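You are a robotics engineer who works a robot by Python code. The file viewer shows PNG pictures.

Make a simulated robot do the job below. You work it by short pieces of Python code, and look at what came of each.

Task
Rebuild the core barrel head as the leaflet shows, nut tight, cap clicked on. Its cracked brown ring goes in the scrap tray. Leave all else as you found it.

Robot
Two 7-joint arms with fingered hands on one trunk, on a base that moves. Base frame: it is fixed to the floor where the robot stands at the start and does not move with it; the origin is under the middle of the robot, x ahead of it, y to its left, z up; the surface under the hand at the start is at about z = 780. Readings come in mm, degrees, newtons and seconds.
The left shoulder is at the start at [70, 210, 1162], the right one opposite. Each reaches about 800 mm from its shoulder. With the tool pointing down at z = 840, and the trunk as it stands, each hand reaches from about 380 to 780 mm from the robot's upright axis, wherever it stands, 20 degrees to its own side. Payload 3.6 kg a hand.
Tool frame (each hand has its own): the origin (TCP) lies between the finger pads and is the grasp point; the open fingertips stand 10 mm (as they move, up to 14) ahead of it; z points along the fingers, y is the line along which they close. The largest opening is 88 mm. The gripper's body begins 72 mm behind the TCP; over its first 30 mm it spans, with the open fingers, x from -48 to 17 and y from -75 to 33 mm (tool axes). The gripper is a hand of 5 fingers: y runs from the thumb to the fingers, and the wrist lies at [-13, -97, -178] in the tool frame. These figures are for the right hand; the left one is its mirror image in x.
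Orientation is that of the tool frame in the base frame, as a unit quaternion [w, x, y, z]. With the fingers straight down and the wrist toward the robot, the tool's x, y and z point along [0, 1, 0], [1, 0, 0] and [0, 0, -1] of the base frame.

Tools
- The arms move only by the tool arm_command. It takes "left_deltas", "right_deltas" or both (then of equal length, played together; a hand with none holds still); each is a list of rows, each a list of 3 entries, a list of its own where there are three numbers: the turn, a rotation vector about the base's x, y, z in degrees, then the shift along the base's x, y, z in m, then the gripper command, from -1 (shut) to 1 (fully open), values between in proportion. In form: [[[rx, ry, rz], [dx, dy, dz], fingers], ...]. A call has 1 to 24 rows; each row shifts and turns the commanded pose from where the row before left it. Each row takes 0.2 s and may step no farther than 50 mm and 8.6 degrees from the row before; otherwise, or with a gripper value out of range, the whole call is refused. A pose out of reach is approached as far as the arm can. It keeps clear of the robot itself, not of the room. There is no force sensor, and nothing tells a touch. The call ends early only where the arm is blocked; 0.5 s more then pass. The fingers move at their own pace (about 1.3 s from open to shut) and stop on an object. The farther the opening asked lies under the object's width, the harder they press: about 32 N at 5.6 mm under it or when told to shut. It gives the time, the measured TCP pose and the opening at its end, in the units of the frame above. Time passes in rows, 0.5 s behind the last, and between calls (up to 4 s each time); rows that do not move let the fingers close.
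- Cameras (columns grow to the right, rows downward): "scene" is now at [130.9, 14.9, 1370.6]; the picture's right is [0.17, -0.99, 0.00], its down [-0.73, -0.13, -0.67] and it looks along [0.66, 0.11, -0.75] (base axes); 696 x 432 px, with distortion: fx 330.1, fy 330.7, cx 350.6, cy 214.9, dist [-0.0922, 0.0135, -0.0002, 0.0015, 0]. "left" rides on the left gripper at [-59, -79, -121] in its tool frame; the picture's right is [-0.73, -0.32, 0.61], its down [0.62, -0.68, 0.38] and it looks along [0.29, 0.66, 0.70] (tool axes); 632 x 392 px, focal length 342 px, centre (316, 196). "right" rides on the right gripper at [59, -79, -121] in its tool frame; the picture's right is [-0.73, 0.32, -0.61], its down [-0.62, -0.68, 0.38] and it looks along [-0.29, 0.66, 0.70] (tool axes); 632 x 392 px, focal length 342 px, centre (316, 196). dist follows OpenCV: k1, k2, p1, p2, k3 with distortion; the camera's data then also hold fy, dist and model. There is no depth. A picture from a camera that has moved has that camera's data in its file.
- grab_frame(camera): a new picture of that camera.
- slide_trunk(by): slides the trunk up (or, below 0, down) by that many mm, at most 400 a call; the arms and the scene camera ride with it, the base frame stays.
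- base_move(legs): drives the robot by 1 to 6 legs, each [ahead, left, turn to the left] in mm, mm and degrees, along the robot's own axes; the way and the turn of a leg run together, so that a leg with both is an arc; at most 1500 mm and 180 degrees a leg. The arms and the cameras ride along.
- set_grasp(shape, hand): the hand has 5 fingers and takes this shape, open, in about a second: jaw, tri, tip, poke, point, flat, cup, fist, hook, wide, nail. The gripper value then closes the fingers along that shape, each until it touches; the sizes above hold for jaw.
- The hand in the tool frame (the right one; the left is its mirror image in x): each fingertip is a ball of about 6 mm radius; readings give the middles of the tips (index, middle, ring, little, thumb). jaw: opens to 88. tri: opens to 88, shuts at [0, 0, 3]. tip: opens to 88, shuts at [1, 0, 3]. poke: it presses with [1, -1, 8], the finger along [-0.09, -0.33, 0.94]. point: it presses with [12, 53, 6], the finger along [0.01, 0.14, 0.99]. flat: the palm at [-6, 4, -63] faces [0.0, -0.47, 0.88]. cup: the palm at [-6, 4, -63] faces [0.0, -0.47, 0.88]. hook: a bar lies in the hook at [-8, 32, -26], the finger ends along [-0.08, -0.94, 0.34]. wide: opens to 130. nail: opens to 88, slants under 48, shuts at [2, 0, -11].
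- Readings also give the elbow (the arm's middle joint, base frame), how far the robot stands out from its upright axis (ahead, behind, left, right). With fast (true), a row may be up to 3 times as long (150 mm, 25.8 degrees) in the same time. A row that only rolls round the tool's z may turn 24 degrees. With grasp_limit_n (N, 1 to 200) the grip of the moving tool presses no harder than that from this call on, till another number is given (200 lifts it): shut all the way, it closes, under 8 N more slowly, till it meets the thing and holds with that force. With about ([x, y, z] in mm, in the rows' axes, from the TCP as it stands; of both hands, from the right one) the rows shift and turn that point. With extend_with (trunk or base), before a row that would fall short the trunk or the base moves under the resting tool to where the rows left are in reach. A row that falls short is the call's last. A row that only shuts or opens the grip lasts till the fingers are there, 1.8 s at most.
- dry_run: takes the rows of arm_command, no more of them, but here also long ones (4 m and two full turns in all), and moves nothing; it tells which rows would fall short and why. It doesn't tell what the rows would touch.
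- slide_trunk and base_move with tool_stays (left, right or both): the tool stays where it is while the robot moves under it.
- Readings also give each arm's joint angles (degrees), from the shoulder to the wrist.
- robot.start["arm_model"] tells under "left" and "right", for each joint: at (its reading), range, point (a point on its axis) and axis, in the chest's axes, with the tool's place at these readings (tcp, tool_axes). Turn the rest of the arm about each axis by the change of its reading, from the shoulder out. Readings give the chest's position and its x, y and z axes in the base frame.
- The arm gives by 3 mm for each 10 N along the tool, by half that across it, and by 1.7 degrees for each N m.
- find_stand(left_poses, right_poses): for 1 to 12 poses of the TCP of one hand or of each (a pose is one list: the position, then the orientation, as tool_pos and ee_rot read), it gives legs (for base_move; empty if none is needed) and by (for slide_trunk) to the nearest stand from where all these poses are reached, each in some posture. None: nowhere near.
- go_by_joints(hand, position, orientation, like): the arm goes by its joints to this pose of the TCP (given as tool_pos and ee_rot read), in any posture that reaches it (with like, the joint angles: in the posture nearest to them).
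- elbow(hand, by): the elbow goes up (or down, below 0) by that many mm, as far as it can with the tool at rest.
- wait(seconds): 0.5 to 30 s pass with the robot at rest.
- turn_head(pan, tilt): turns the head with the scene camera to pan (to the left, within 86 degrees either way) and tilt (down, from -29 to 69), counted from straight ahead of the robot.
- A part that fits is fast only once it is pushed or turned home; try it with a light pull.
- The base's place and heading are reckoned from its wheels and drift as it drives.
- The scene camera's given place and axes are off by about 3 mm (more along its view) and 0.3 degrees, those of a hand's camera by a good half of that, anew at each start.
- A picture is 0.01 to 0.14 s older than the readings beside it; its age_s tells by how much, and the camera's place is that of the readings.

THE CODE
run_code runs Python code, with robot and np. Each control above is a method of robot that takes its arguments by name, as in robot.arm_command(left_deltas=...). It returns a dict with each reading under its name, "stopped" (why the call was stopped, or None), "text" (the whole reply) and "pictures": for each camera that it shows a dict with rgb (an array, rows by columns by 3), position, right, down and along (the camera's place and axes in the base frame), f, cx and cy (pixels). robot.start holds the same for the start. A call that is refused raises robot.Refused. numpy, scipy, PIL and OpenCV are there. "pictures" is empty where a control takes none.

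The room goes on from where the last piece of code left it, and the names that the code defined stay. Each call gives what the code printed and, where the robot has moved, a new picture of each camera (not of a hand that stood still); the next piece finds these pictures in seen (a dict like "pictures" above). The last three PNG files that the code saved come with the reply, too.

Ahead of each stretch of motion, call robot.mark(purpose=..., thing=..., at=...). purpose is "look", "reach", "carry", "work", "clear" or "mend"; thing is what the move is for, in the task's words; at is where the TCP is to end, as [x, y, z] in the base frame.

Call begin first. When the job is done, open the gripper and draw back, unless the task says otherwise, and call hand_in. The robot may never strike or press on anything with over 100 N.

Request:
begin()

```text
The code runs in /workdir/runs/start0.
time_s: 0.0
left_tool_pos: [400.3, 338.3, 1077.1]
left_ee_rot: [0.0, 0.707, 0.707, 0.0]
left_opening: 87.8
left_shape: jaw
left_fingertips: [[-5.8, 48.6, 2.0], [9.5, 49.9, 3.0], [22.9, 49.7, -0.6], [36.2, 48.2, -16.2], [-0.2, -49.8, 1.2]]
left_joint angles: [-36.0, 85.7, 59.3, 134.5, 79.3, -81.1, 41.4]
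left_elbow: [83.3, 516.9, 1152.7]
right_tool_pos: [568.4, -26.3, 1088.4]
right_ee_rot: [0.0, 0.707, 0.707, -0.001]
right_opening: 87.4
right_shape: jaw
right_fingertips: [[5.2, 48.8, 2.4], [-8.5, 50.2, 2.5], [-23.0, 49.8, -0.7], [-36.6, 47.1, -16.4], [0.1, -50.6, 0.4]]
right_joint angles: [107.4, 23.8, -93.2, 95.4, 70.8, -80.9, 73.7]
right_elbow: [350.9, -307.2, 1247.1]
trunk travel left (down, up): [-697.0, 243.0]
robot x, y, heading: [0.3, 0.3, -0.1]
stands out: [632.0, 267.0, 587.0, 367.0]
chest position: [2.7, 1.0, 1162.7]
chest axes: [[1.0, 0.0, -0.0024], [0.0, 1.0, -0.0012], [0.0024, 0.0012, 1.0]]
head pan, tilt: [9.7, 48.0]
at 0 s; pictures: scene, right, left
```

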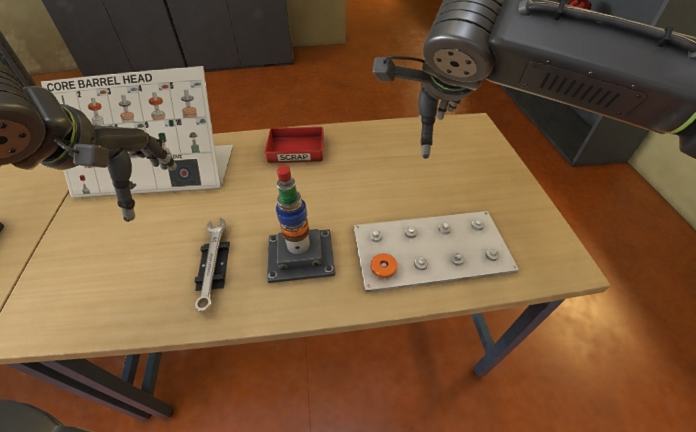

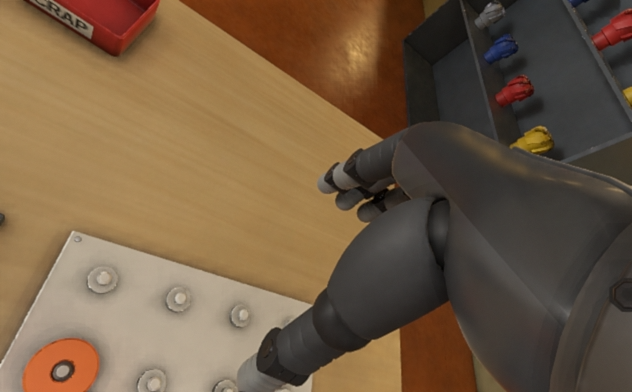

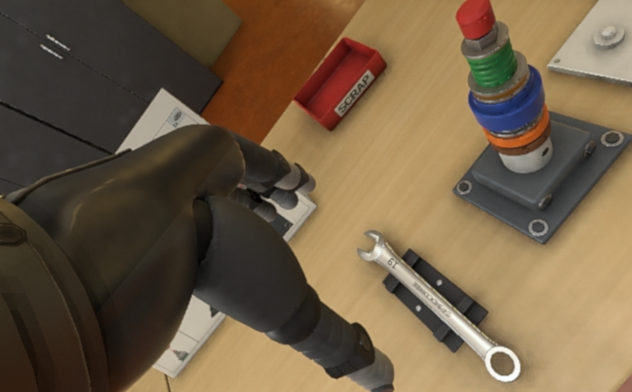

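```python
import cv2, json
from PIL import Image
s=robot.start
print(s.keys())
for k,v in s['pictures'].items():
    print(k,{a:(b if a!='rgb' else b.shape) for a,b in v.items()})
print(s['arm_model'])
def crop(p,box,sc,name):
    im=Image.fromarray(p['rgb']).crop(box)
    im=im.resize((int(im.width*sc),int(im.height*sc)),Image.LANCZOS); im.save(name)
crop(s['pictures']['scene'],(30,55,240,205),5,'a.png')
crop(s['pictures']['scene'],(180,140,530,320),4,'b.png')
crop(s['pictures']['left'],(420,0,632,260),4,'c.png')
```

```text
dict_keys(['stopped', 'text', 'time_s', 'left_tool_pos', 'left_ee_rot', 'left_opening', 'left_shape', 'left_fingertips', 'left_joint angles', 'left_elbow', 'right_tool_pos', 'right_ee_rot', 'right_opening', 'right_shape', 'right_fingertips', 'right_joint angles', 'right_elbow', 'trunk travel left (down, up)', 'robot x, y, heading', 'stands out', 'chest position', 'chest axes', 'head pan, tilt', 'pictures', 'arm_model'])
scene {'position': array([ 130.9,   14.9, 1370.6]), 'right': array([ 1.679e-01, -9.858e-01,  8.000e-04]), 'down': array([-0.7346, -0.1256, -0.6668]), 'along': array([ 0.6574,  0.1114, -0.7452]), 'f': 330.1, 'cx': 350.6, 'cy': 214.9, 'fy': 330.7, 'dist': array([-0.0922,  0.0135, -0.0002,  0.0015,  0.    ]), 'model': 'radial', 'age_s': 0.032, 'rgb': (432, 696, 3)}
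right {'position': array([ 487.9,   31.5, 1209.7]), 'right': array([ 0.3236, -0.7254,  0.6075]), 'down': array([-0.6822, -0.6237, -0.3815]), 'along': array([ 0.6556, -0.2909, -0.6967]), 'f': 341.9, 'cx': 316.0, 'cy': 196.0, 'age_s': 0.049, 'rgb': (392, 632, 3)}
left {'position': array([ 321.8,  278.6, 1197.8]), 'right': array([-0.3244, -0.7262, -0.6062]), 'down': array([-0.6818,  0.6238, -0.3822]), 'along': array([ 0.6556,  0.2893, -0.6975]), 'f': 341.9, 'cx': 316.0, 'cy': 196.0, 'age_s': 0.043, 'rgb': (392, 632, 3)}
{'left': {'at': [-36.04, 85.69, 59.28, 134.55, 79.26, -81.05, 41.39], 'range': [[-66.0, 170.0], [-23.0, 147.0], [-147.0, 147.0], [2.0, 144.0], [-164.0, 164.0], [-81.0, 81.0], [-172.0, 172.0]], 'point': [[67.2, 141.0, 0.5], [67.2, 208.9, 0.6], [63.2, 300.7, -4.9], [80.4, 516.7, -6.3], [161.9, 477.8, 30.7], [297.4, 348.3, 94.7], [330.7, 348.4, 50.9]], 'axis': [[0.0, -1.0, -0.0012], [0.81, 0.0007, -0.5864], [0.0441, -0.9972, 0.0598], [0.3976, -0.0373, -0.9168], [-0.6841, 0.6538, -0.3233], [-0.5266, -0.7495, -0.4012], [-0.6049, -0.0012, 0.7963]], 'slides': [False, False, False, False, False, False, False], 'tcp': [395.0, 336.0, -82.8], 'tool_axes': [[0.0001, 1.0, 0.0017], [1.0, -0.0001, 0.0038], [0.0038, 0.0017, -1.0]]}, 'right': {'at': [107.39, 23.79, -93.16, 95.42, 70.81, -80.92, 73.68], 'range': [[-66.0, 170.0], [-23.0, 147.0], [-147.0, 147.0], [2.0, 144.0], [-164.0, 164.0], [-81.0, 81.0], [-172.0, 172.0]], 'point': [[67.2, -143.7, 0.1], [67.2, -211.7, 0.1], [147.5, -248.8, 25.4], [346.6, -308.9, 86.5], [402.4, -229.8, 98.7], [465.1, -42.1, 107.3], [498.4, -42.1, 63.5]], 'axis': [[0.0, -1.0, -0.0012], [0.3012, 0.0011, -0.9536], [0.8725, -0.4037, 0.2751], [-0.2795, 0.0494, 0.9589], [0.3165, 0.9476, 0.0435], [0.7643, -0.2819, 0.58], [0.6048, 0.0011, -0.7964]],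 'slides': [False, False, False, False, False, False, False], 'tcp': [562.7, -29.3, -70.1], 'tool_axes': [[0.0001, 1.0, 0.0014], [1.0, -0.0001, 0.0037], [0.0037, 0.0014, -1.0]]}}
at 0 s; pictures: a.png, b.png, c.png
```

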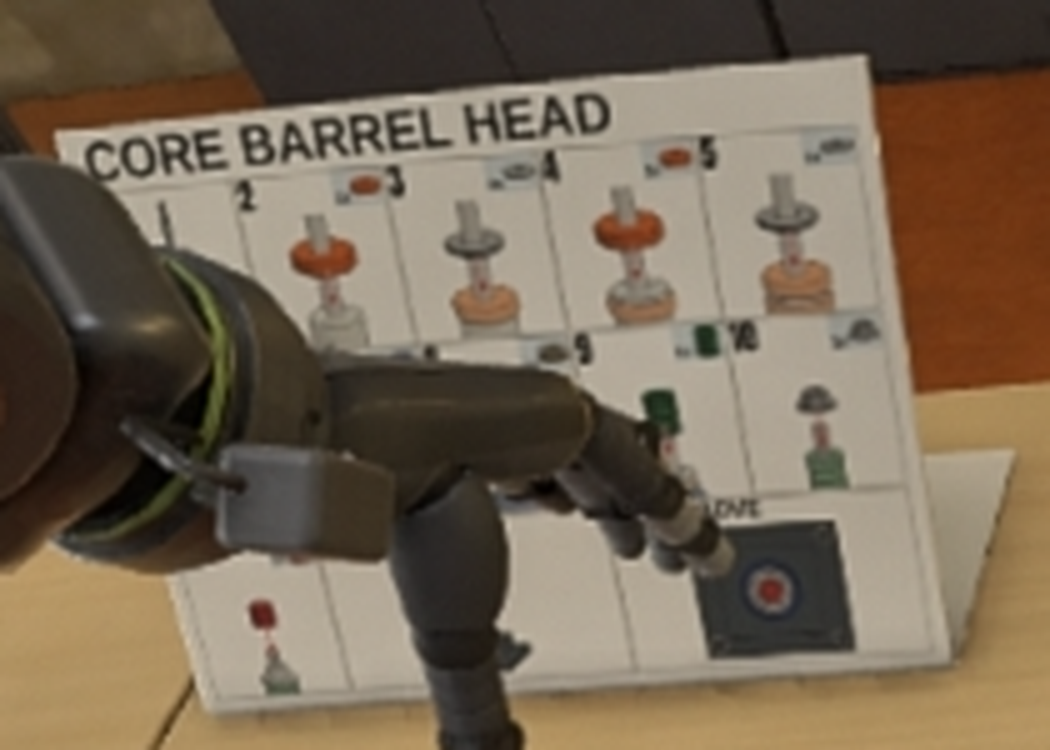

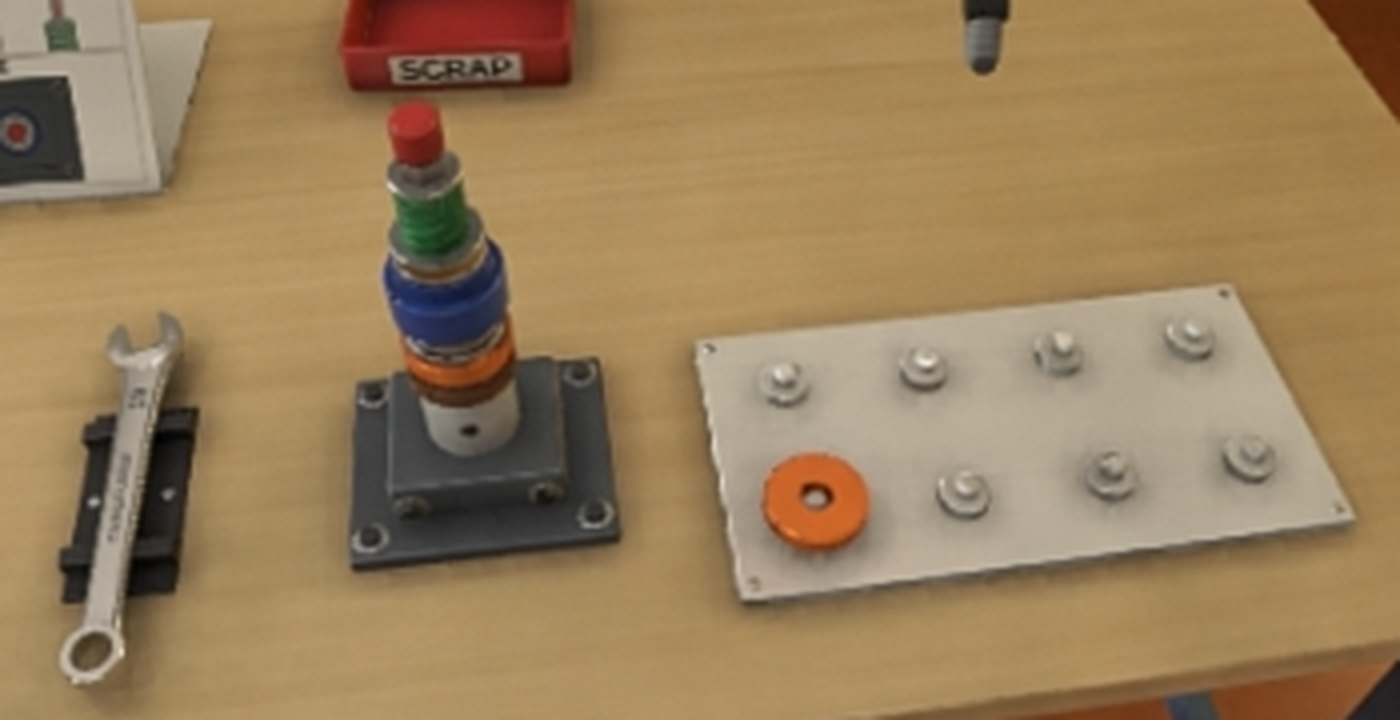

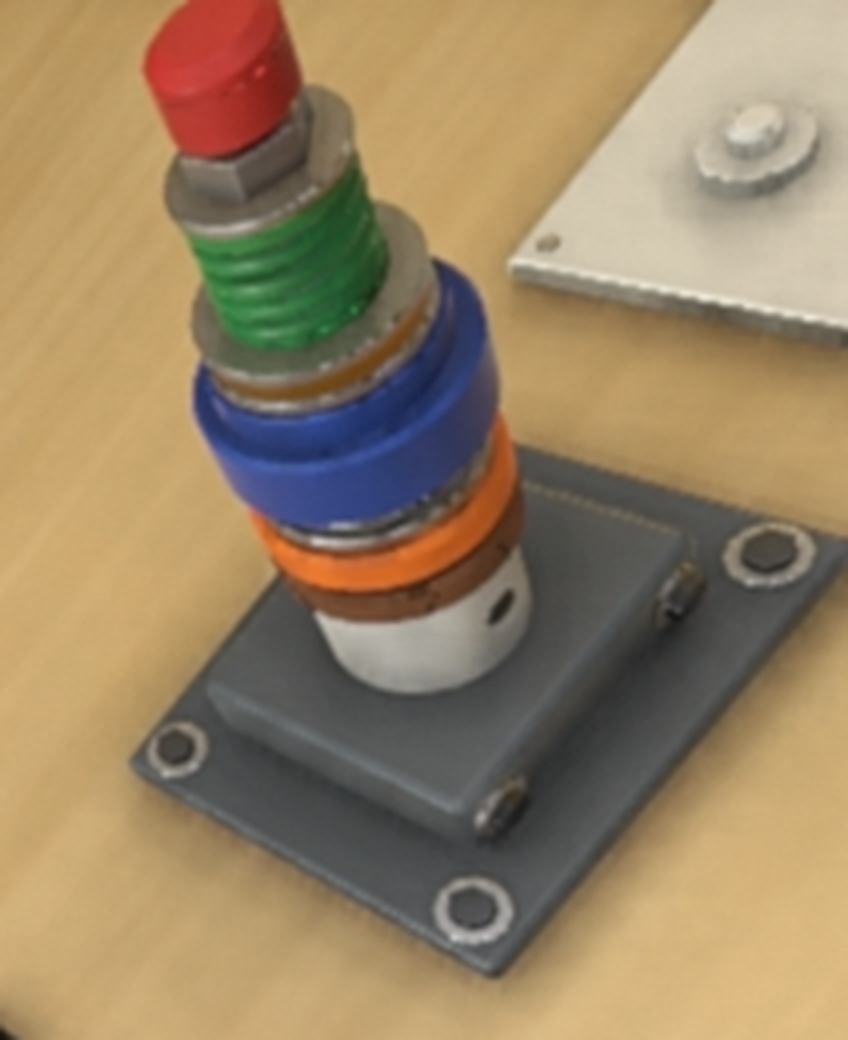

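```python
from scipy.spatial.transform import Rotation as Rot
np.set_printoptions(precision=1,suppress=True,linewidth=160)
def camR(p): 
    M=np.array([p['right'],p['down'],p['along']],float)
    u,_,vt=np.linalg.svd(M); return u@vt
def K(p): return np.array([[p['f'],0,p['cx']],[0,p.get('fy',p['f']),p['cy']],[0,0,1.]])
def D(p): return np.array(p.get('dist',np.zeros(5)),float)
def ray(p,uv):
    n=cv2.undistortPoints(np.array([[uv]],float),K(p),D(p))[0,0]
    d=camR(p).T@np.array([n[0],n[1],1.]); return np.array(p['position'],float),d/np.linalg.norm(d)
def onz(p,uv,z):
    o,d=ray(p,uv); return o+d*(z-o[2])/d[2]
def proj(p,X):
    X=np.atleast_2d(np.array(X,float)); c=(X-p['position'])@camR(p).T
    uv,_=cv2.projectPoints(c,np.zeros(3),np.zeros(3),K(p),D(p)); return uv[:,0]
def tri(*obs):
    A=np.zeros((3,3));b=np.zeros(3);rs=[]
    for p,uv in obs:
        o,d=ray(p,uv);M=np.eye(3)-np.outer(d,d);A+=M;b+=M@o;rs.append((o,M))
    X=np.linalg.solve(A,b); return X,[float(round(np.linalg.norm(M@(X-o)),1)) for o,M in rs]
S0=s['pictures']['scene'];L0=s['pictures']['left'];R0=s['pictures']['right']
def b(u,v): return (180+u/4-0.5,140+v/4-0.5)
def c(u,v): return (420+u/4-0.5,0+v/4-0.5)
print('cap top',tri((S0,b(415,122)),(L0,c(212,38))))
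print('bolt FL',tri((S0,b(370,538)),(L0,c(474,907))))
print('bolt FR',tri((S0,b(594,513)),(L0,c(770,552))))
print('bolt BL',tri((S0,b(373,392)),(L0,c(175,747))))
print('plate hole',tri((S0,b(710,348)),(L0,c(548,243)),(R0,(77,239))))
print('peg1',tri((S0,b(786,372)),(L0,c(757,122)),(R0,(102,278))))
print('orange',tri((S0,b(816,494)),(R0,(62,370))))
for n,uv in dict(leafL=(72,196),leafR=(220,187),scrapFL=(268,162),scrapFR=(323,160),wr_ring=(203,303),wr_open=(216,226),tabFL=(0,358),tabFR=(608,287),tabB=(486,114)).items(): print(n,onz(S0,uv,780))
for uv in [(786,372),(926,359),(1062,343),(1190,331),(816,494),(964,483),(1113,463),(1253,448)]: print(onz(S0,b(*uv),800))
```

```text
cap top (array([ 518.9,  191.8, 1023. ]), [2.5, 2.5])
bolt FL (array([459.4, 233.4, 788.2]), [2.4, 2.4])
bolt FR (array([492.5, 122.7, 790.9]), [2.1, 2.1])
bolt BL (array([549.2, 261.6, 790.7]), [2.3, 2.3])
plate hole (array([612.5,  81.5, 789.4]), [1.1, 2.2, 1.1])
peg1 (array([589.5,  36.3, 804.9]), [1.0, 2.2, 1.2])
orange (array([508.1,  11.1, 810.2]), [0.2, 0.2])
leafL [591.5 865.  780. ]
leafR [691.  460.1 780. ]
scrapFL [810.1 367.4 780. ]
scrapFR [843.9 215.2 780. ]
wr_ring [372.1 352.4 780. ]
wr_open [563.4 411.7 780. ]
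tabFL [181.1 698.9 780. ]
tabFR [ 542.2 -466.5  780. ]
tabB [1184.  -274.2  780. ]
[592.3  36.  800. ]
[614.6 -40.3 800. ]
[ 639.3 -116.4  800. ]
[ 660.9 -190.4  800. ]
[515.   11.2 800. ]
[534.4 -64.  800. ]
[ 559.9 -141.8  800. ]
[ 581.9 -217.7  800. ]
at 0 s; pictures: none, as the robot has not moved
```

```python
from scipy.optimize import least_squares
AM=s['arm_model']
def q2R(q): return Rot.from_quat([q[1],q[2],q[3],q[0]]).as_matrix()
def R2q(R):
    q=Rot.from_matrix(R).as_quat(); return [float(q[3]),float(q[0]),float(q[1]),float(q[2])]
def rotax(a,t):
    a=np.array(a,float);a/=np.linalg.norm(a);Kx=np.array([[0,-a[2],a[1]],[a[2],0,-a[0]],[-a[1],a[0],0]])
    return np.eye(3)+np.sin(t)*Kx+(1-np.cos(t))*Kx@Kx
def fk(h,q):
    m=AM[h];R=np.eye(3);t=np.zeros(3);pts=[]
    for i in range(7):
        p=np.array(m['point'][i]);pts.append(R@p+t)
        Ri=rotax(m['axis'][i],np.radians(q[i]-m['at'][i]))
        t=t+R@(p-Ri@p);R=R@Ri
    return R@np.array(m['tcp'])+t,R@np.array(m['tool_axes']).T,np.array(pts)
def Rz(d): return rotax([0,0,1],np.radians(d))
def ori(h,psi,phi):
    p,f=np.radians(psi),np.radians(phi)
    z=np.array([np.sin(f)*np.cos(p),np.sin(f)*np.sin(p),-np.cos(f)])
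    x=np.array([np.cos(f)*np.cos(p),np.cos(f)*np.sin(p),np.sin(f)])
    if h=='left': x=-x
    return np.array([x,np.cross(z,x),z]).T
def ik(h,P,R,q0,chest=(2.7,1,1162.7),yaw=0,w=0.02):
    Pc=Rz(-yaw)@(np.array(P,float)-chest);Rc=Rz(-yaw)@R
    rg=np.array(AM[h]['range']);mid=rg.mean(1);half=(rg[:,1]-rg[:,0])/2
    def f(q):
        p,r,_=fk(h,q)
        return np.r_[p-Pc,np.degrees(Rot.from_matrix(r@Rc.T).as_rotvec())*3,1.0*((q-mid)/half)**4]
    r=least_squares(f,np.clip(q0,rg[:,0]+.1,rg[:,1]-.1),bounds=(rg[:,0],rg[:,1]),max_nfev=60)
    e=f(r.x);marg=np.min(np.minimum(r.x-rg[:,0],rg[:,1]-r.x))
    return r.x,np.linalg.norm(e[:6]),marg
CAM={'left':dict(pos=[-59,-79,-121]),'right':dict(pos=[59,-79,-121])}
for h in CAM:
    Rt=q2R(s[h+'_ee_rot']);p=s['pictures'][h]
    CAM[h]['pos']=Rt.T@(p['position']-np.array(s[h+'_tool_pos']));CAM[h]['R']=camR(p)@Rt
    print(h,CAM[h]['pos'],np.round(CAM[h]['R'],3).tolist())
def vcam(h,P,R):
    M=CAM[h]['R']@R.T
    return dict(position=np.array(P)+R@CAM[h]['pos'],right=M[0],down=M[1],along=M[2],f=341.9,cx=316.,cy=196.)
print('leaf TR',tri((S0,(203.3,66.2)),(L0,(163,88))))
print('leaf BR',tri((S0,(219.5,187.5)),(L0,(170,377))))
print('scrap FRtop',tri((S0,(323.5,150)),(R0,(122,38))))
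for h in ['left','right']:
    p,r,pts=fk(h,AM[h]['at']);print(pts,np.linalg.norm(pts[3]-pts[1]),np.linalg.norm(pts[5]-pts[3]),np.linalg.norm(p-pts[5]))
print(s['text'])
```

```text
left [ -59.7  -78.5 -120.7] [[-0.726, -0.324, 0.606], [0.624, -0.682, 0.382], [0.289, 0.656, 0.697]]
right [  57.6  -80.7 -121.3] [[-0.726, 0.323, -0.607], [-0.623, -0.682, 0.383], [-0.29, 0.657, 0.696]]
leaf TR (array([ 815.3,  481.1, 1049.2]), [0.3, 0.3])
leaf BR (array([ 215.4,   76.3, 1315.1]), [24.2, 24.2])
scrap FRtop (array([839.5, 212.3, 821. ]), [2.8, 2.8])
[[ 67.2 141.    0.5]
 [ 67.2 208.9   0.6]
 [ 63.2 300.7  -4.9]
 [ 80.4 516.7  -6.3]
 [161.9 477.8  30.7]
 [297.4 348.3  94.7]
 [330.7 348.4  50.9]] 308.16016939247686 292.6577523319688 202.93668963496967
[[  67.2 -143.7    0.1]
 [  67.2 -211.7    0.1]
 [ 147.5 -248.8   25.4]
 [ 346.6 -308.9   86.5]
 [ 402.4 -229.8   98.7]
 [ 465.1  -42.1  107.3]
 [ 498.4  -42.1   63.5]] 308.18364654861233 292.67239364176453 202.88016167185987
time_s: 0.0
left_tool_pos: [400.3, 338.3, 1077.1]
left_ee_rot: [0.0, 0.707, 0.707, 0.0]
left_opening: 87.8
left_shape: jaw
left_fingertips: [[-5.8, 48.6, 2.0], [9.5, 49.9, 3.0], [22.9, 49.7, -0.6], [36.2, 48.2, -16.2], [-0.2, -49.8, 1.2]]
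left_joint angles: [-36.0, 85.7, 59.3, 134.5, 79.3, -81.1, 41.4]
left_elbow: [83.3, 516.9, 1152.7]
right_tool_pos: [568.4, -26.3, 1088.4]
right_ee_rot: [0.0, 0.707, 0.707, -0.001]
right_opening: 87.4
right_shape: jaw
right_fingertips: [[5.2, 48.8, 2.4], [-8.5, 50.2, 2.5], [-23.0, 49.8, -0.7], [-36.6, 47.1, -16.4], [0.1, -50.6, 0.4]]
right_joint angles: [107.4, 23.8, -93.2, 95.4, 70.8, -80.9, 73.7]
right_elbow: [350.9, -307.2, 1247.1]
trunk travel left (down, up): [-697.0, 243.0]
robot x, y, heading: [0.3, 0.3, -0.1]
stands out: [632.0, 267.0, 587.0, 367.0]
chest position: [2.7, 1.0, 1162.7]
chest axes: [[1.0, 0.0, -0.0024], [0.0, 1.0, -0.0012], [0.0024, 0.0012, 1.0]]
head pan, tilt: [9.7, 48.0]
at 0 s; pictures: none, as the robot has not moved
```

```python
TH=17.2
def uv2(u,v,z): return Rz(TH)@np.array([u,v,0.])+[0,0,z]
seeds={'right':[np.array(AM['right']['at']),np.array([40,40,-60,90,60,-40,40.]),np.array([20,20,0,90,0,0,0.])],
       'left':[np.array([107,24,93,95,-70,-80,-73.]),np.array(AM['left']['at']),np.array([40,40,60,90,-60,-40,-40.]),np.array([20,20,0,90,0,0,0.])]}
def best(h,P,R,chest,yaw):
    out=None
    for q0 in seeds[h]:
        q,e,m=ik(h,P,R,q0,chest,yaw)
        sc=m if e<1.5 else -e
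        if out is None or sc>out[0]: out=(sc,q)
        if sc>15: break
    return out
import time
t0=time.time()
for (bu,bv,yaw,dz) in [(0,0,0,0),(110,-100,17,0),(110,-100,17,-100),(130,-60,17,0)]:
    ch=uv2(bu,bv,1162.7+dz)
    print('stand',bu,bv,yaw,dz)
    for nm,h,P,R in [('stk lo','right',uv2(552,30,860),ori('right',80,40)),('stk hi','right',uv2(552,30,1050),ori('right',80,40)),
        ('peg near','right',uv2(495,-142,805),ori('right',80,40)),('peg nr R','right',uv2(492,-380,805),ori('right',80,40)),('peg far','right',uv2(575,-142,805),ori('right',80,40)),
        ('nut a','right',uv2(552,30,995),ori('right',90,0)),('nut b','right',uv2(552,30,995),ori('right',210,0)),
        ('scrap L','left',uv2(900,40,805),ori('left',-30,50)),('stk L','left',uv2(552,30,860),ori('left',-45,40)),('stk L hi','left',uv2(552,30,1050),ori('left',-45,40)),
        ('wrench','left',uv2(540,226,805),ori('left',17,0)),('wrench30','left',uv2(540,226,805),ori('left',17,30)),('wrench rev','left',uv2(540,226,805),ori('left',197,0))]:
        sc,q=best(h,P,R,ch,yaw);print('  ',nm,round(sc,1),q)
print(time.time()-t0)
```

```text
stand 0 0 0 0
   stk lo 20.9 [ 56.5   2.5 -83.2  84.8  12.5 -60.1 115.4]
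   stk hi 20.5 [100.6   3.5 -98.5  94.7  48.9 -60.5 131.5]
   peg near 32.6 [ 39.   31.  -69.6 102.7  11.5 -48.4 101.5]
   peg nr R 56.6 [ 47.7  54.9 -72.3  87.4  62.1 -19.5  60.1]
   peg far 40.1 [ 47.9  21.4 -71.2  82.5  20.3 -40.9  95.3]
   nut a 5.1 [ 109.1  -17.9 -111.9   68.3   79.5  -69.2   91.4]
   nut b -4.4 [ 92.4 -23.  -97.2  19.7 134.7 -81.  -80.4]
   scrap L -61.9 [ 61.2   5.5  15.7  11.1 -39.6 -12.5  93.7]
   stk L 11.4 [ 18.7  47.  -40.4 121.5   4.7 -69.6 113.8]
   stk L hi 11.7 [-44.9 126.7  41.1 132.3  44.4 -60.1 152.5]
   wrench 2.4 [ 102.4   42.8 -144.6   96.2   80.5  -77.9  161.3]
   wrench30 4.4 [  7.  -17.7  22.4 112.4 -51.8 -76.6  86.1]
   wrench rev 22.3 [ 41.9  71.6 -61.5  83.4 116.8 -58.7 -79.9]
stand 110 -100 17 0
   stk lo 8.0 [  4.1 -12.6 -46.3 107.4 -31.5 -73.   82. ]
   stk hi 2.2 [ 122.3    0.9 -111.8  117.3   56.7  -71.6  169.8]
   peg near 14.3 [ -3.8  28.1 -45.8 129.7 -17.9 -66.   98.5]
   peg nr R 16.5 [-30.5  78.9 -17.3 127.5 -14.7 -29.5 136.6]
   peg far 15.5 [ 23.2  34.8 -61.5 117.8  -6.3 -65.5 113.8]
   nut a 6.7 [ 126.2  -16.3 -119.2   92.8   92.6  -70.3  121.5]
   nut b 24.5 [ 92.9   9.7 -92.2  85.2 112.7 -56.5 -33.7]
   scrap L -8.0 [ 59.7  -2.8   0.7  11.2  -5.2 -11.6  66.5]
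   stk L 10.5 [  9.9  49.6 -41.  133.5   5.  -63.9 105.6]
   stk L hi -6.9 [ 111.9   64.3 -108.9  144.    46.4  -66.   133.6]
   wrench 1.9 [ 103.4   41.1 -145.1  109.3   69.5  -78.1  163.1]
   wrench30 5.6 [ -6.1 -13.5  12.7 123.  -39.4 -75.4  78.5]
   wrench rev 23.0 [ 66.5  70.4 -93.2  88.8 -56.1  58.   89.6]
stand 110 -100 17 -100
   stk lo 0.0 [ 104.    -0.3 -115.1  115.5   40.   -79.1  172. ]
   stk hi 13.8 [ 137.7    4.2 -107.9  113.    75.2  -65.   158.2]
   peg near 0.2 [-16.2  -7.5 -24.6 143.8 -15.3 -78.4  52.1]
   peg nr R 2.8 [-34.7  43.6  22.9 141.2  42.3 -54.4  64.5]
   peg far 4.5 [ 67.7  42.2 -95.1 130.2  12.3 -76.5 139.3]
   nut a 8.9 [ 140.3  -14.1 -116.8   89.   107.9  -71.   108.5]
   nut b 18.6 [105.4   8.6 -90.7  81.2 124.9 -62.4 -34.3]
   scrap L 31.6 [ 55.4   8.6 -30.1  45.2  12.4 -37.3  82.9]
   stk L 0.5 [ 49.7  63.  -66.2 143.5  22.  -73.1 122.4]
   stk L hi 3.7 [ 132.8   62.8 -107.9  140.3   69.   -67.4  127. ]
   wrench 3.1 [-52.5 143.9  22.8 117.8  84.2 -74.3 158.2]
   wrench30 -10.4 [  4.1 -23.   16.4 134.8 -44.9 -81.   60.1]
   wrench rev 19.0 [-47.  122.9  11.9  97.2 -18.8  50.3  74. ]
stand 130 -60 17 0
   stk lo 9.3 [ -3.8 -10.3 -42.5 117.  -30.8 -71.7  75. ]
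   stk hi 0.0 [ 122.4    7.6 -111.3  127.3   54.3  -75.   172. ]
   peg near 9.4 [  2.4  44.7 -55.6 134.6 -18.  -65.8 114.8]
   peg nr R 18.5 [-33.8  21.1  26.  125.5  52.4 -50.3  27.4]
   peg far 18.8 [ 16.8  42.  -56.7 123.4  -6.1 -62.2 113.1]
   nut a 11.8 [ 130.6  -11.2 -120.4  104.9   91.3  -67.7  127.3]
   nut b 25.8 [ 93.5  18.  -92.7  96.3 111.3 -55.2 -30.8]
   scrap L 25.2 [ 53.8   2.2 -39.4  28.2   0.3 -21.4 101.2]
   stk L 8.2 [ -9.1  17.1 -21.4 135.8  -1.8 -70.2  72. ]
   stk L hi -17.2 [ 120.2   51.5 -115.1  144.    49.8  -68.1  145.2]
   wrench 0.3 [ 104.3   34.1 -146.7  113.7   73.2  -77.4  171.7]
   wrench30 4.4 [-11.7 -15.7   5.  126.5 -45.2 -76.6  83.4]
   wrench rev 17.6 [ 34.3  68.2 -53.7  98.5 106.3 -63.4 -76.8]
37.38902688026428
at 0 s; pictures: none, as the robot has not moved
```

```python
maskL=np.zeros((392,632),np.uint8)
cv2.fillPoly(maskL,[np.array([(0,190),(60,165),(130,148),(185,122),(235,128),(280,150),(318,180),(300,210),(280,230),(312,295),(375,330),(398,392),(345,392),(290,350),(200,298),(165,380),(0,392)])],1)
LB=[np.array(x,float) for x in [(591,865,780),(691,460,780),(815,481,1049),(715,886,1049)]]
g=np.array([LB[0]+(LB[1]-LB[0])*a+(LB[3]-LB[0])*bb for a in np.linspace(.02,.98,11) for bb in np.linspace(.03,.97,8)])
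def pin(cm,X):
    cc=(X-cm['position'])@np.array([cm['right'],cm['down'],cm['along']]).T
    return cc[:,:2]/cc[:,2:]*cm['f']+[316,196],cc[:,2]
res=[]
Rl=q2R(s['left_ee_rot'])
for psi in range(-130,-50,10):
  for phi in (0,15,30,45):
   for pit in (0,15,30):
    R=rotax([0,1,0],-np.radians(pit))@ori('left',psi,phi)
    for x in (350,400,450,500):
     for y in range(450,801,50):
      for z in (950,1000,1050,1100):
        cm=vcam('left',(x,y,z),R);uv,dd=pin(cm,g)
        ok=(uv[:,0]>0)&(uv[:,0]<631)&(uv[:,1]>0)&(uv[:,1]<391)&(dd>0)
        u=np.clip(uv,0,[631,391]).astype(int);ok&=maskL[u[:,1],u[:,0]]==0
        if ok.mean()>0.97:
            res.append((cv2.contourArea(uv[[0,7,87,80]].astype(np.float32)),ok.mean(),psi,phi,pit,x,y,z))
res.sort(reverse=True)
for r in res[:25]: print(r)
print(len(res))
```

```text
(68356.84539860359, np.float64(0.9772727272727273), -110, 0, 30, 450, 800, 1100)
(64519.53065486122, np.float64(0.9772727272727273), -60, 15, 30, 350, 700, 1000)
(61671.598199324275, np.float64(0.9772727272727273), -60, 45, 0, 400, 800, 1050)
(61384.399149597026, np.float64(0.9772727272727273), -70, 15, 30, 350, 750, 1000)
(61067.460106159175, np.float64(0.9886363636363636), -100, 0, 30, 400, 800, 1100)
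(59445.85642854462, np.float64(0.9772727272727273), -60, 15, 30, 350, 700, 1050)
(59026.744323472725, np.float64(1.0), -60, 30, 30, 350, 800, 1000)
(58751.50436295409, np.float64(1.0), -60, 30, 15, 350, 800, 1050)
(57617.958562663756, np.float64(0.9772727272727273), -60, 45, 15, 350, 800, 950)
(57258.0206253315, np.float64(0.9772727272727273), -70, 15, 30, 350, 750, 1050)
(57179.83115262841, np.float64(0.9772727272727273), -60, 15, 15, 350, 700, 1100)
(55689.51241669769, np.float64(0.9772727272727273), -60, 30, 15, 350, 750, 1050)
(55441.52890574897, np.float64(0.9772727272727273), -60, 30, 30, 350, 800, 1050)
(54789.490520048304, np.float64(0.9886363636363636), -110, 0, 30, 400, 800, 1100)
(54278.3551084795, np.float64(0.9886363636363636), -70, 30, 30, 350, 800, 950)
(54006.8858098231, np.float64(0.9772727272727273), -60, 45, 0, 350, 800, 1050)
(53532.65453481069, np.float64(0.9772727272727273), -70, 15, 30, 350, 750, 1100)
(53439.01524478983, np.float64(0.9772727272727273), -90, 0, 30, 350, 750, 1100)
(53225.95975327818, np.float64(0.9772727272727273), -80, 15, 30, 350, 800, 1050)
(52658.46278311801, np.float64(0.9772727272727273), -60, 0, 30, 350, 600, 1100)
(51582.184718951234, np.float64(1.0), -60, 30, 15, 350, 800, 1100)
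(50707.74607194471, np.float64(0.9772727272727273), -70, 30, 15, 350, 800, 1050)
(50238.55257455679, np.float64(0.9886363636363636), -80, 15, 30, 350, 800, 1100)
(49833.49111039308, np.float64(0.9772727272727273), -100, 0, 30, 350, 800, 1100)
(49054.599846738856, np.float64(0.9886363636363636), -60, 30, 15, 350, 750, 1100)
27
at 0 s; pictures: none, as the robot has not moved
```

```python
CMD={h:dict(P=np.array(s[h+'_tool_pos'],float),R=q2R(s[h+'_ee_rot']),g=1.0) for h in ('left','right')}
last=s
def gv(mm): return float(np.clip(mm/44-1,-1,1))
def slerp(Ra,Rb,t): return Rot.from_rotvec(Rot.from_matrix(Rb@Ra.T).as_rotvec()*t).as_matrix()@Ra
def plan(h,wps,start=None):
    """wps: dicts P,R,g, v (mm a row), w (deg a row), n (rows), returns list of (P,R,g)"""
    c=start or CMD[h];P,R,g=c['P'].copy(),c['R'].copy(),c['g'];out=[]
    for w in wps:
        P2=np.array(w.get('P',P),float)+np.array(w.get('d',(0,0,0)),float);R2=w.get('R',R);g2=w.get('g',g)
        ang=np.degrees(np.linalg.norm(Rot.from_matrix(R2@R.T).as_rotvec()))
        n=max(w.get('n',1),int(np.ceil(np.linalg.norm(P2-P)/w.get('v',40)-1e-6)),int(np.ceil(ang/w.get('w',8)-1e-6)))
        for i in range(1,n+1):
            out.append((P+(P2-P)*i/n,slerp(R,R2,i/n),g2))
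        P,R,g=P2,R2,g2
    return out
def torows(h,poses,start=None):
    c=start or CMD[h];P,R=c['P'],c['R'];rows=[]
    for P2,R2,g in poses:
        rows.append([[float(x) for x in np.degrees(Rot.from_matrix(R2@R.T).as_rotvec())],[float(x) for x in (P2-P)/1000],float(g)]);P,R=P2,R2
    return rows
def status(r,hs=('left','right')):
    for h in hs:
        e=np.array(r[h+'_tool_pos'])-CMD[h]['P'];a=np.degrees(Rot.from_matrix(q2R(r[h+'_ee_rot'])@CMD[h]['R'].T).as_rotvec())
        print(f"t={r['time_s']} {h} pos",np.array(r[h+'_tool_pos']),'err',e,'rot err',a,'open',r[h+'_opening'],'q',np.array(r[h+'_joint angles']))
    if r['stopped']: print('STOPPED',r['stopped'])
def run(left=None,right=None,quiet=False,**kw):
    global last
    ps={h:p for h,p in (('left',left),('right',right)) if p}
    n=max(len(p) for p in ps.values())
    for h in ps: ps[h]=list(ps[h])+[ps[h][-1]]*(n-len(ps[h]))
    for i in range(0,n,24):
        args={h+'_deltas':torows(h,ps[h][i:i+24]) for h in ps}
        r=robot.arm_command(**args,**kw);last=r
        for h in ps:
            P,R,g=ps[h][i:i+24][-1];CMD[h]=dict(P=P.copy(),R=R.copy(),g=g)
        if r['stopped']:
            print(r['text']);break
    if not quiet: status(r,list(ps))
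    return r
def dry(h,poses,start=None):
    st=max(1,int(np.ceil(len(poses)/24)));pp=poses[st-1::st]
    if len(poses)%st: pp=pp+[poses[-1]]
    r=robot.dry_run(**{h+'_deltas':torows(h,pp[:24],start)});print(r['text'][:900]);return r
def mark(p,t,at): robot.mark(purpose=p,thing=t,at=[float(round(x,1)) for x in at])
Rlook=rotax([0,1,0],-np.radians(30))@ori('left',-60,0)
pl=plan('left',[dict(P=(350,610,1095),R=Rlook)])
print(len(pl));dry('left',pl)
print(pin(vcam('left',(350,610,1095),Rlook),np.array(LB))[0])
print(ik('left',(350,610,1095),Rlook,np.array(AM['left']['at'])))
```

```text
7
every row is in reach
left fingertips at the last pose, as now bent (base frame): [[388.0, 629.0, 1116.0], [384.0, 642.0, 1112.0], [376.0, 654.0, 1111.0], [361.0, 664.0, 1121.0], [312.0, 584.0, 1072.0]]
[[341.9 301.9]
 [633.8 231.5]
 [557.2   9.2]
 [284.1 141.3]]
(array([-39.2,  52.2,  78.4, 112.2,  70.2, -63.8,  16.4]), np.float64(0.003894720809185316), np.float64(17.22221701040049))
at 0 s; pictures: scene
```

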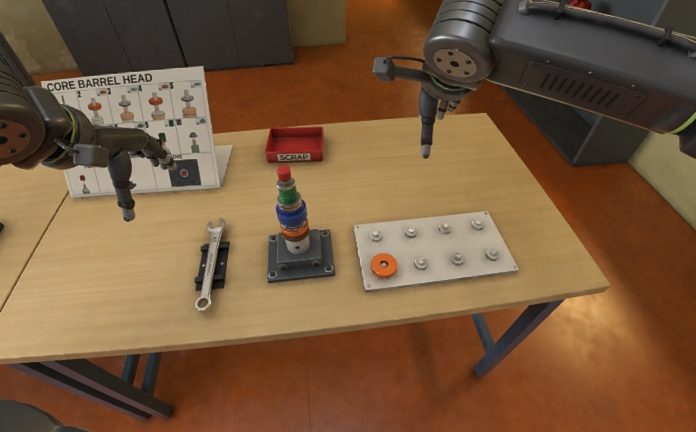

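```python
mark('look','leaflet',(350,610,1095))
r=run(left=pl)
crop(r['pictures']['left'],(270,0,632,320),4,'a.png')
crop(r['pictures']['scene'],(30,55,240,205),5,'b.png')
S1=r['pictures']['scene'];L1=r['pictures']['left']
```

```text
t=2.8 left pos [ 349.7  607.2 1095.7] err [-0.3 -2.8  0.7] rot err [0.  0.1 0. ] open 87.8 q [-39.2  52.1  79.5 113.5  70.2 -65.   17.3]
Traceback (most recent call last):
  File "code7", line 4, in <module>
    crop(r['pictures']['left'],(270,0,632,320),4,'a.png')
         ~~~~~~~~~~~~~^^^^^^^^
KeyError: 'left'
at 3 s; pictures: scene, left
```

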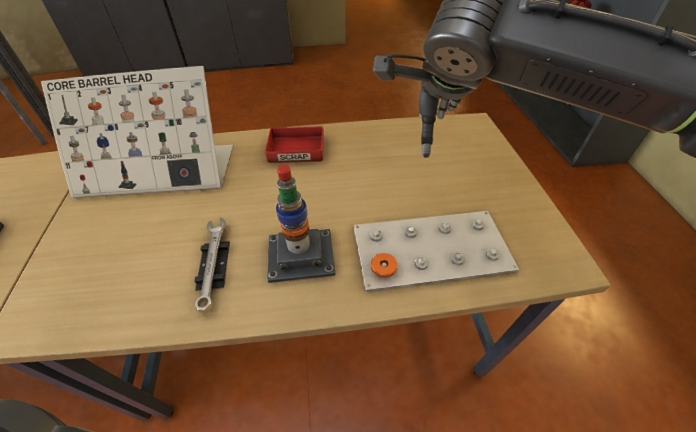

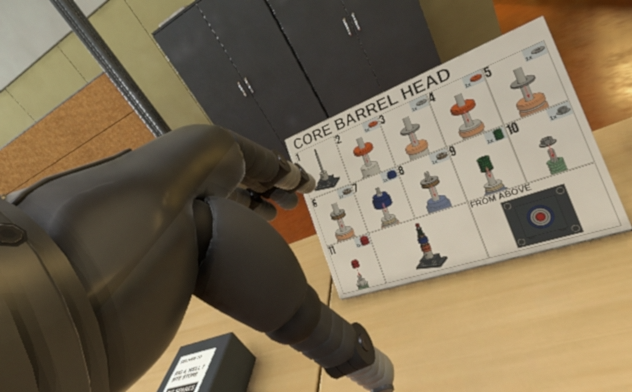

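```python
def grab(cam,n=1):
    ps=[robot.grab_frame(camera=cam)['pictures'][cam] for _ in range(n)]
    p=dict(ps[-1]);p['rgb']=np.clip(np.mean([q['rgb'].astype(float) for q in ps],0)+.5,0,255).astype(np.uint8);return p
L1=grab('left',6);S1=grab('scene',4)
src=np.float32([(284.5,140),(544,16),(633,231),(341,298)])
W,H=1890,1336
M=cv2.getPerspectiveTransform(src,np.float32([(0,0),(W,0),(W,H),(0,H)]))
im=cv2.warpPerspective(L1['rgb'],M,(W,H),flags=cv2.INTER_LANCZOS4)
im=cv2.addWeighted(im,1.8,cv2.GaussianBlur(im,(0,0),6),-0.8,0)
Image.fromarray(im).save('a.png')
```

```text
at 3 s; pictures: a.png
```

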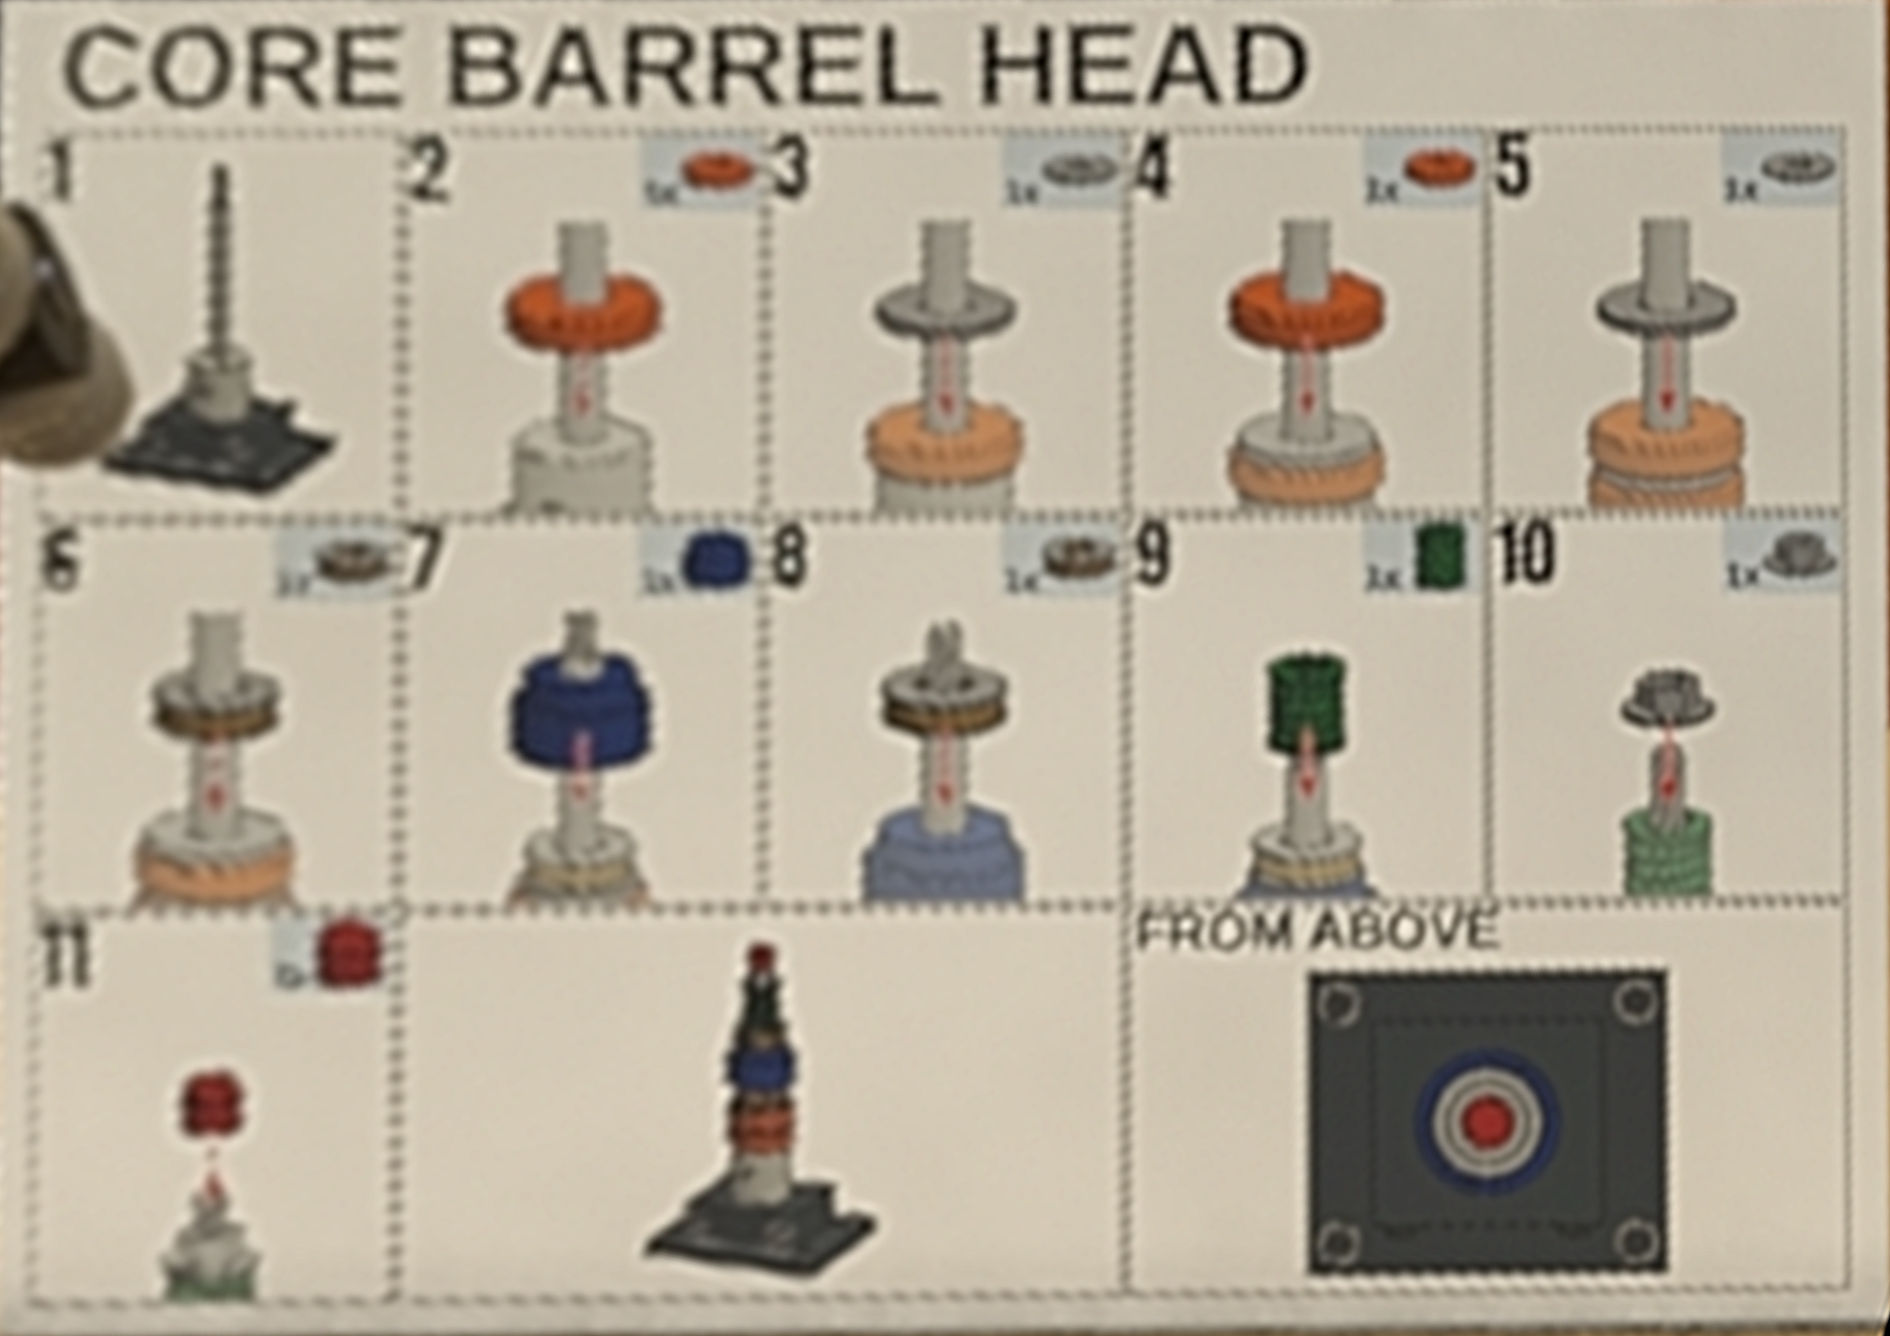

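```python
def gcrop(p,box,sc,name,pts=None,step=10,grid=True):
    x0,y0,x1,y1=box
    Mx=np.array([[sc,0,-x0*sc],[0,sc,-y0*sc]],float)
    im=cv2.warpAffine(p['rgb'],Mx,(int((x1-x0)*sc),int((y1-y0)*sc)),flags=cv2.INTER_CUBIC)
    if grid:
        for x in range(int(np.ceil(x0/step))*step,int(x1),step):
            cv2.line(im,(int((x-x0)*sc),0),(int((x-x0)*sc),8),(255,255,0),1);cv2.putText(im,str(x),(int((x-x0)*sc)+2,20),0,0.38,(255,255,0),1)
        for y in range(int(np.ceil(y0/step))*step,int(y1),step):
            cv2.line(im,(0,int((y-y0)*sc)),(8,int((y-y0)*sc)),(255,255,0),1);cv2.putText(im,str(y),(10,int((y-y0)*sc)+4),0,0.38,(255,255,0),1)
    if pts is not None:
        for q in pts:
            for u,v in np.atleast_2d(q): cv2.circle(im,(int(round((u-x0)*sc)),int(round((v-y0)*sc))),1,(0,255,255),-1)
    if name: Image.fromarray(im).save(name)
    return im
gcrop(L0,(340,215,540,392),6,'a.png')
gcrop(S1,(180,205,250,320),10,'b.png')
gcrop(S1,(255,160,345,290),9,'c.png')
```

```text
at 3 s; pictures: a.png, b.png, c.png
```

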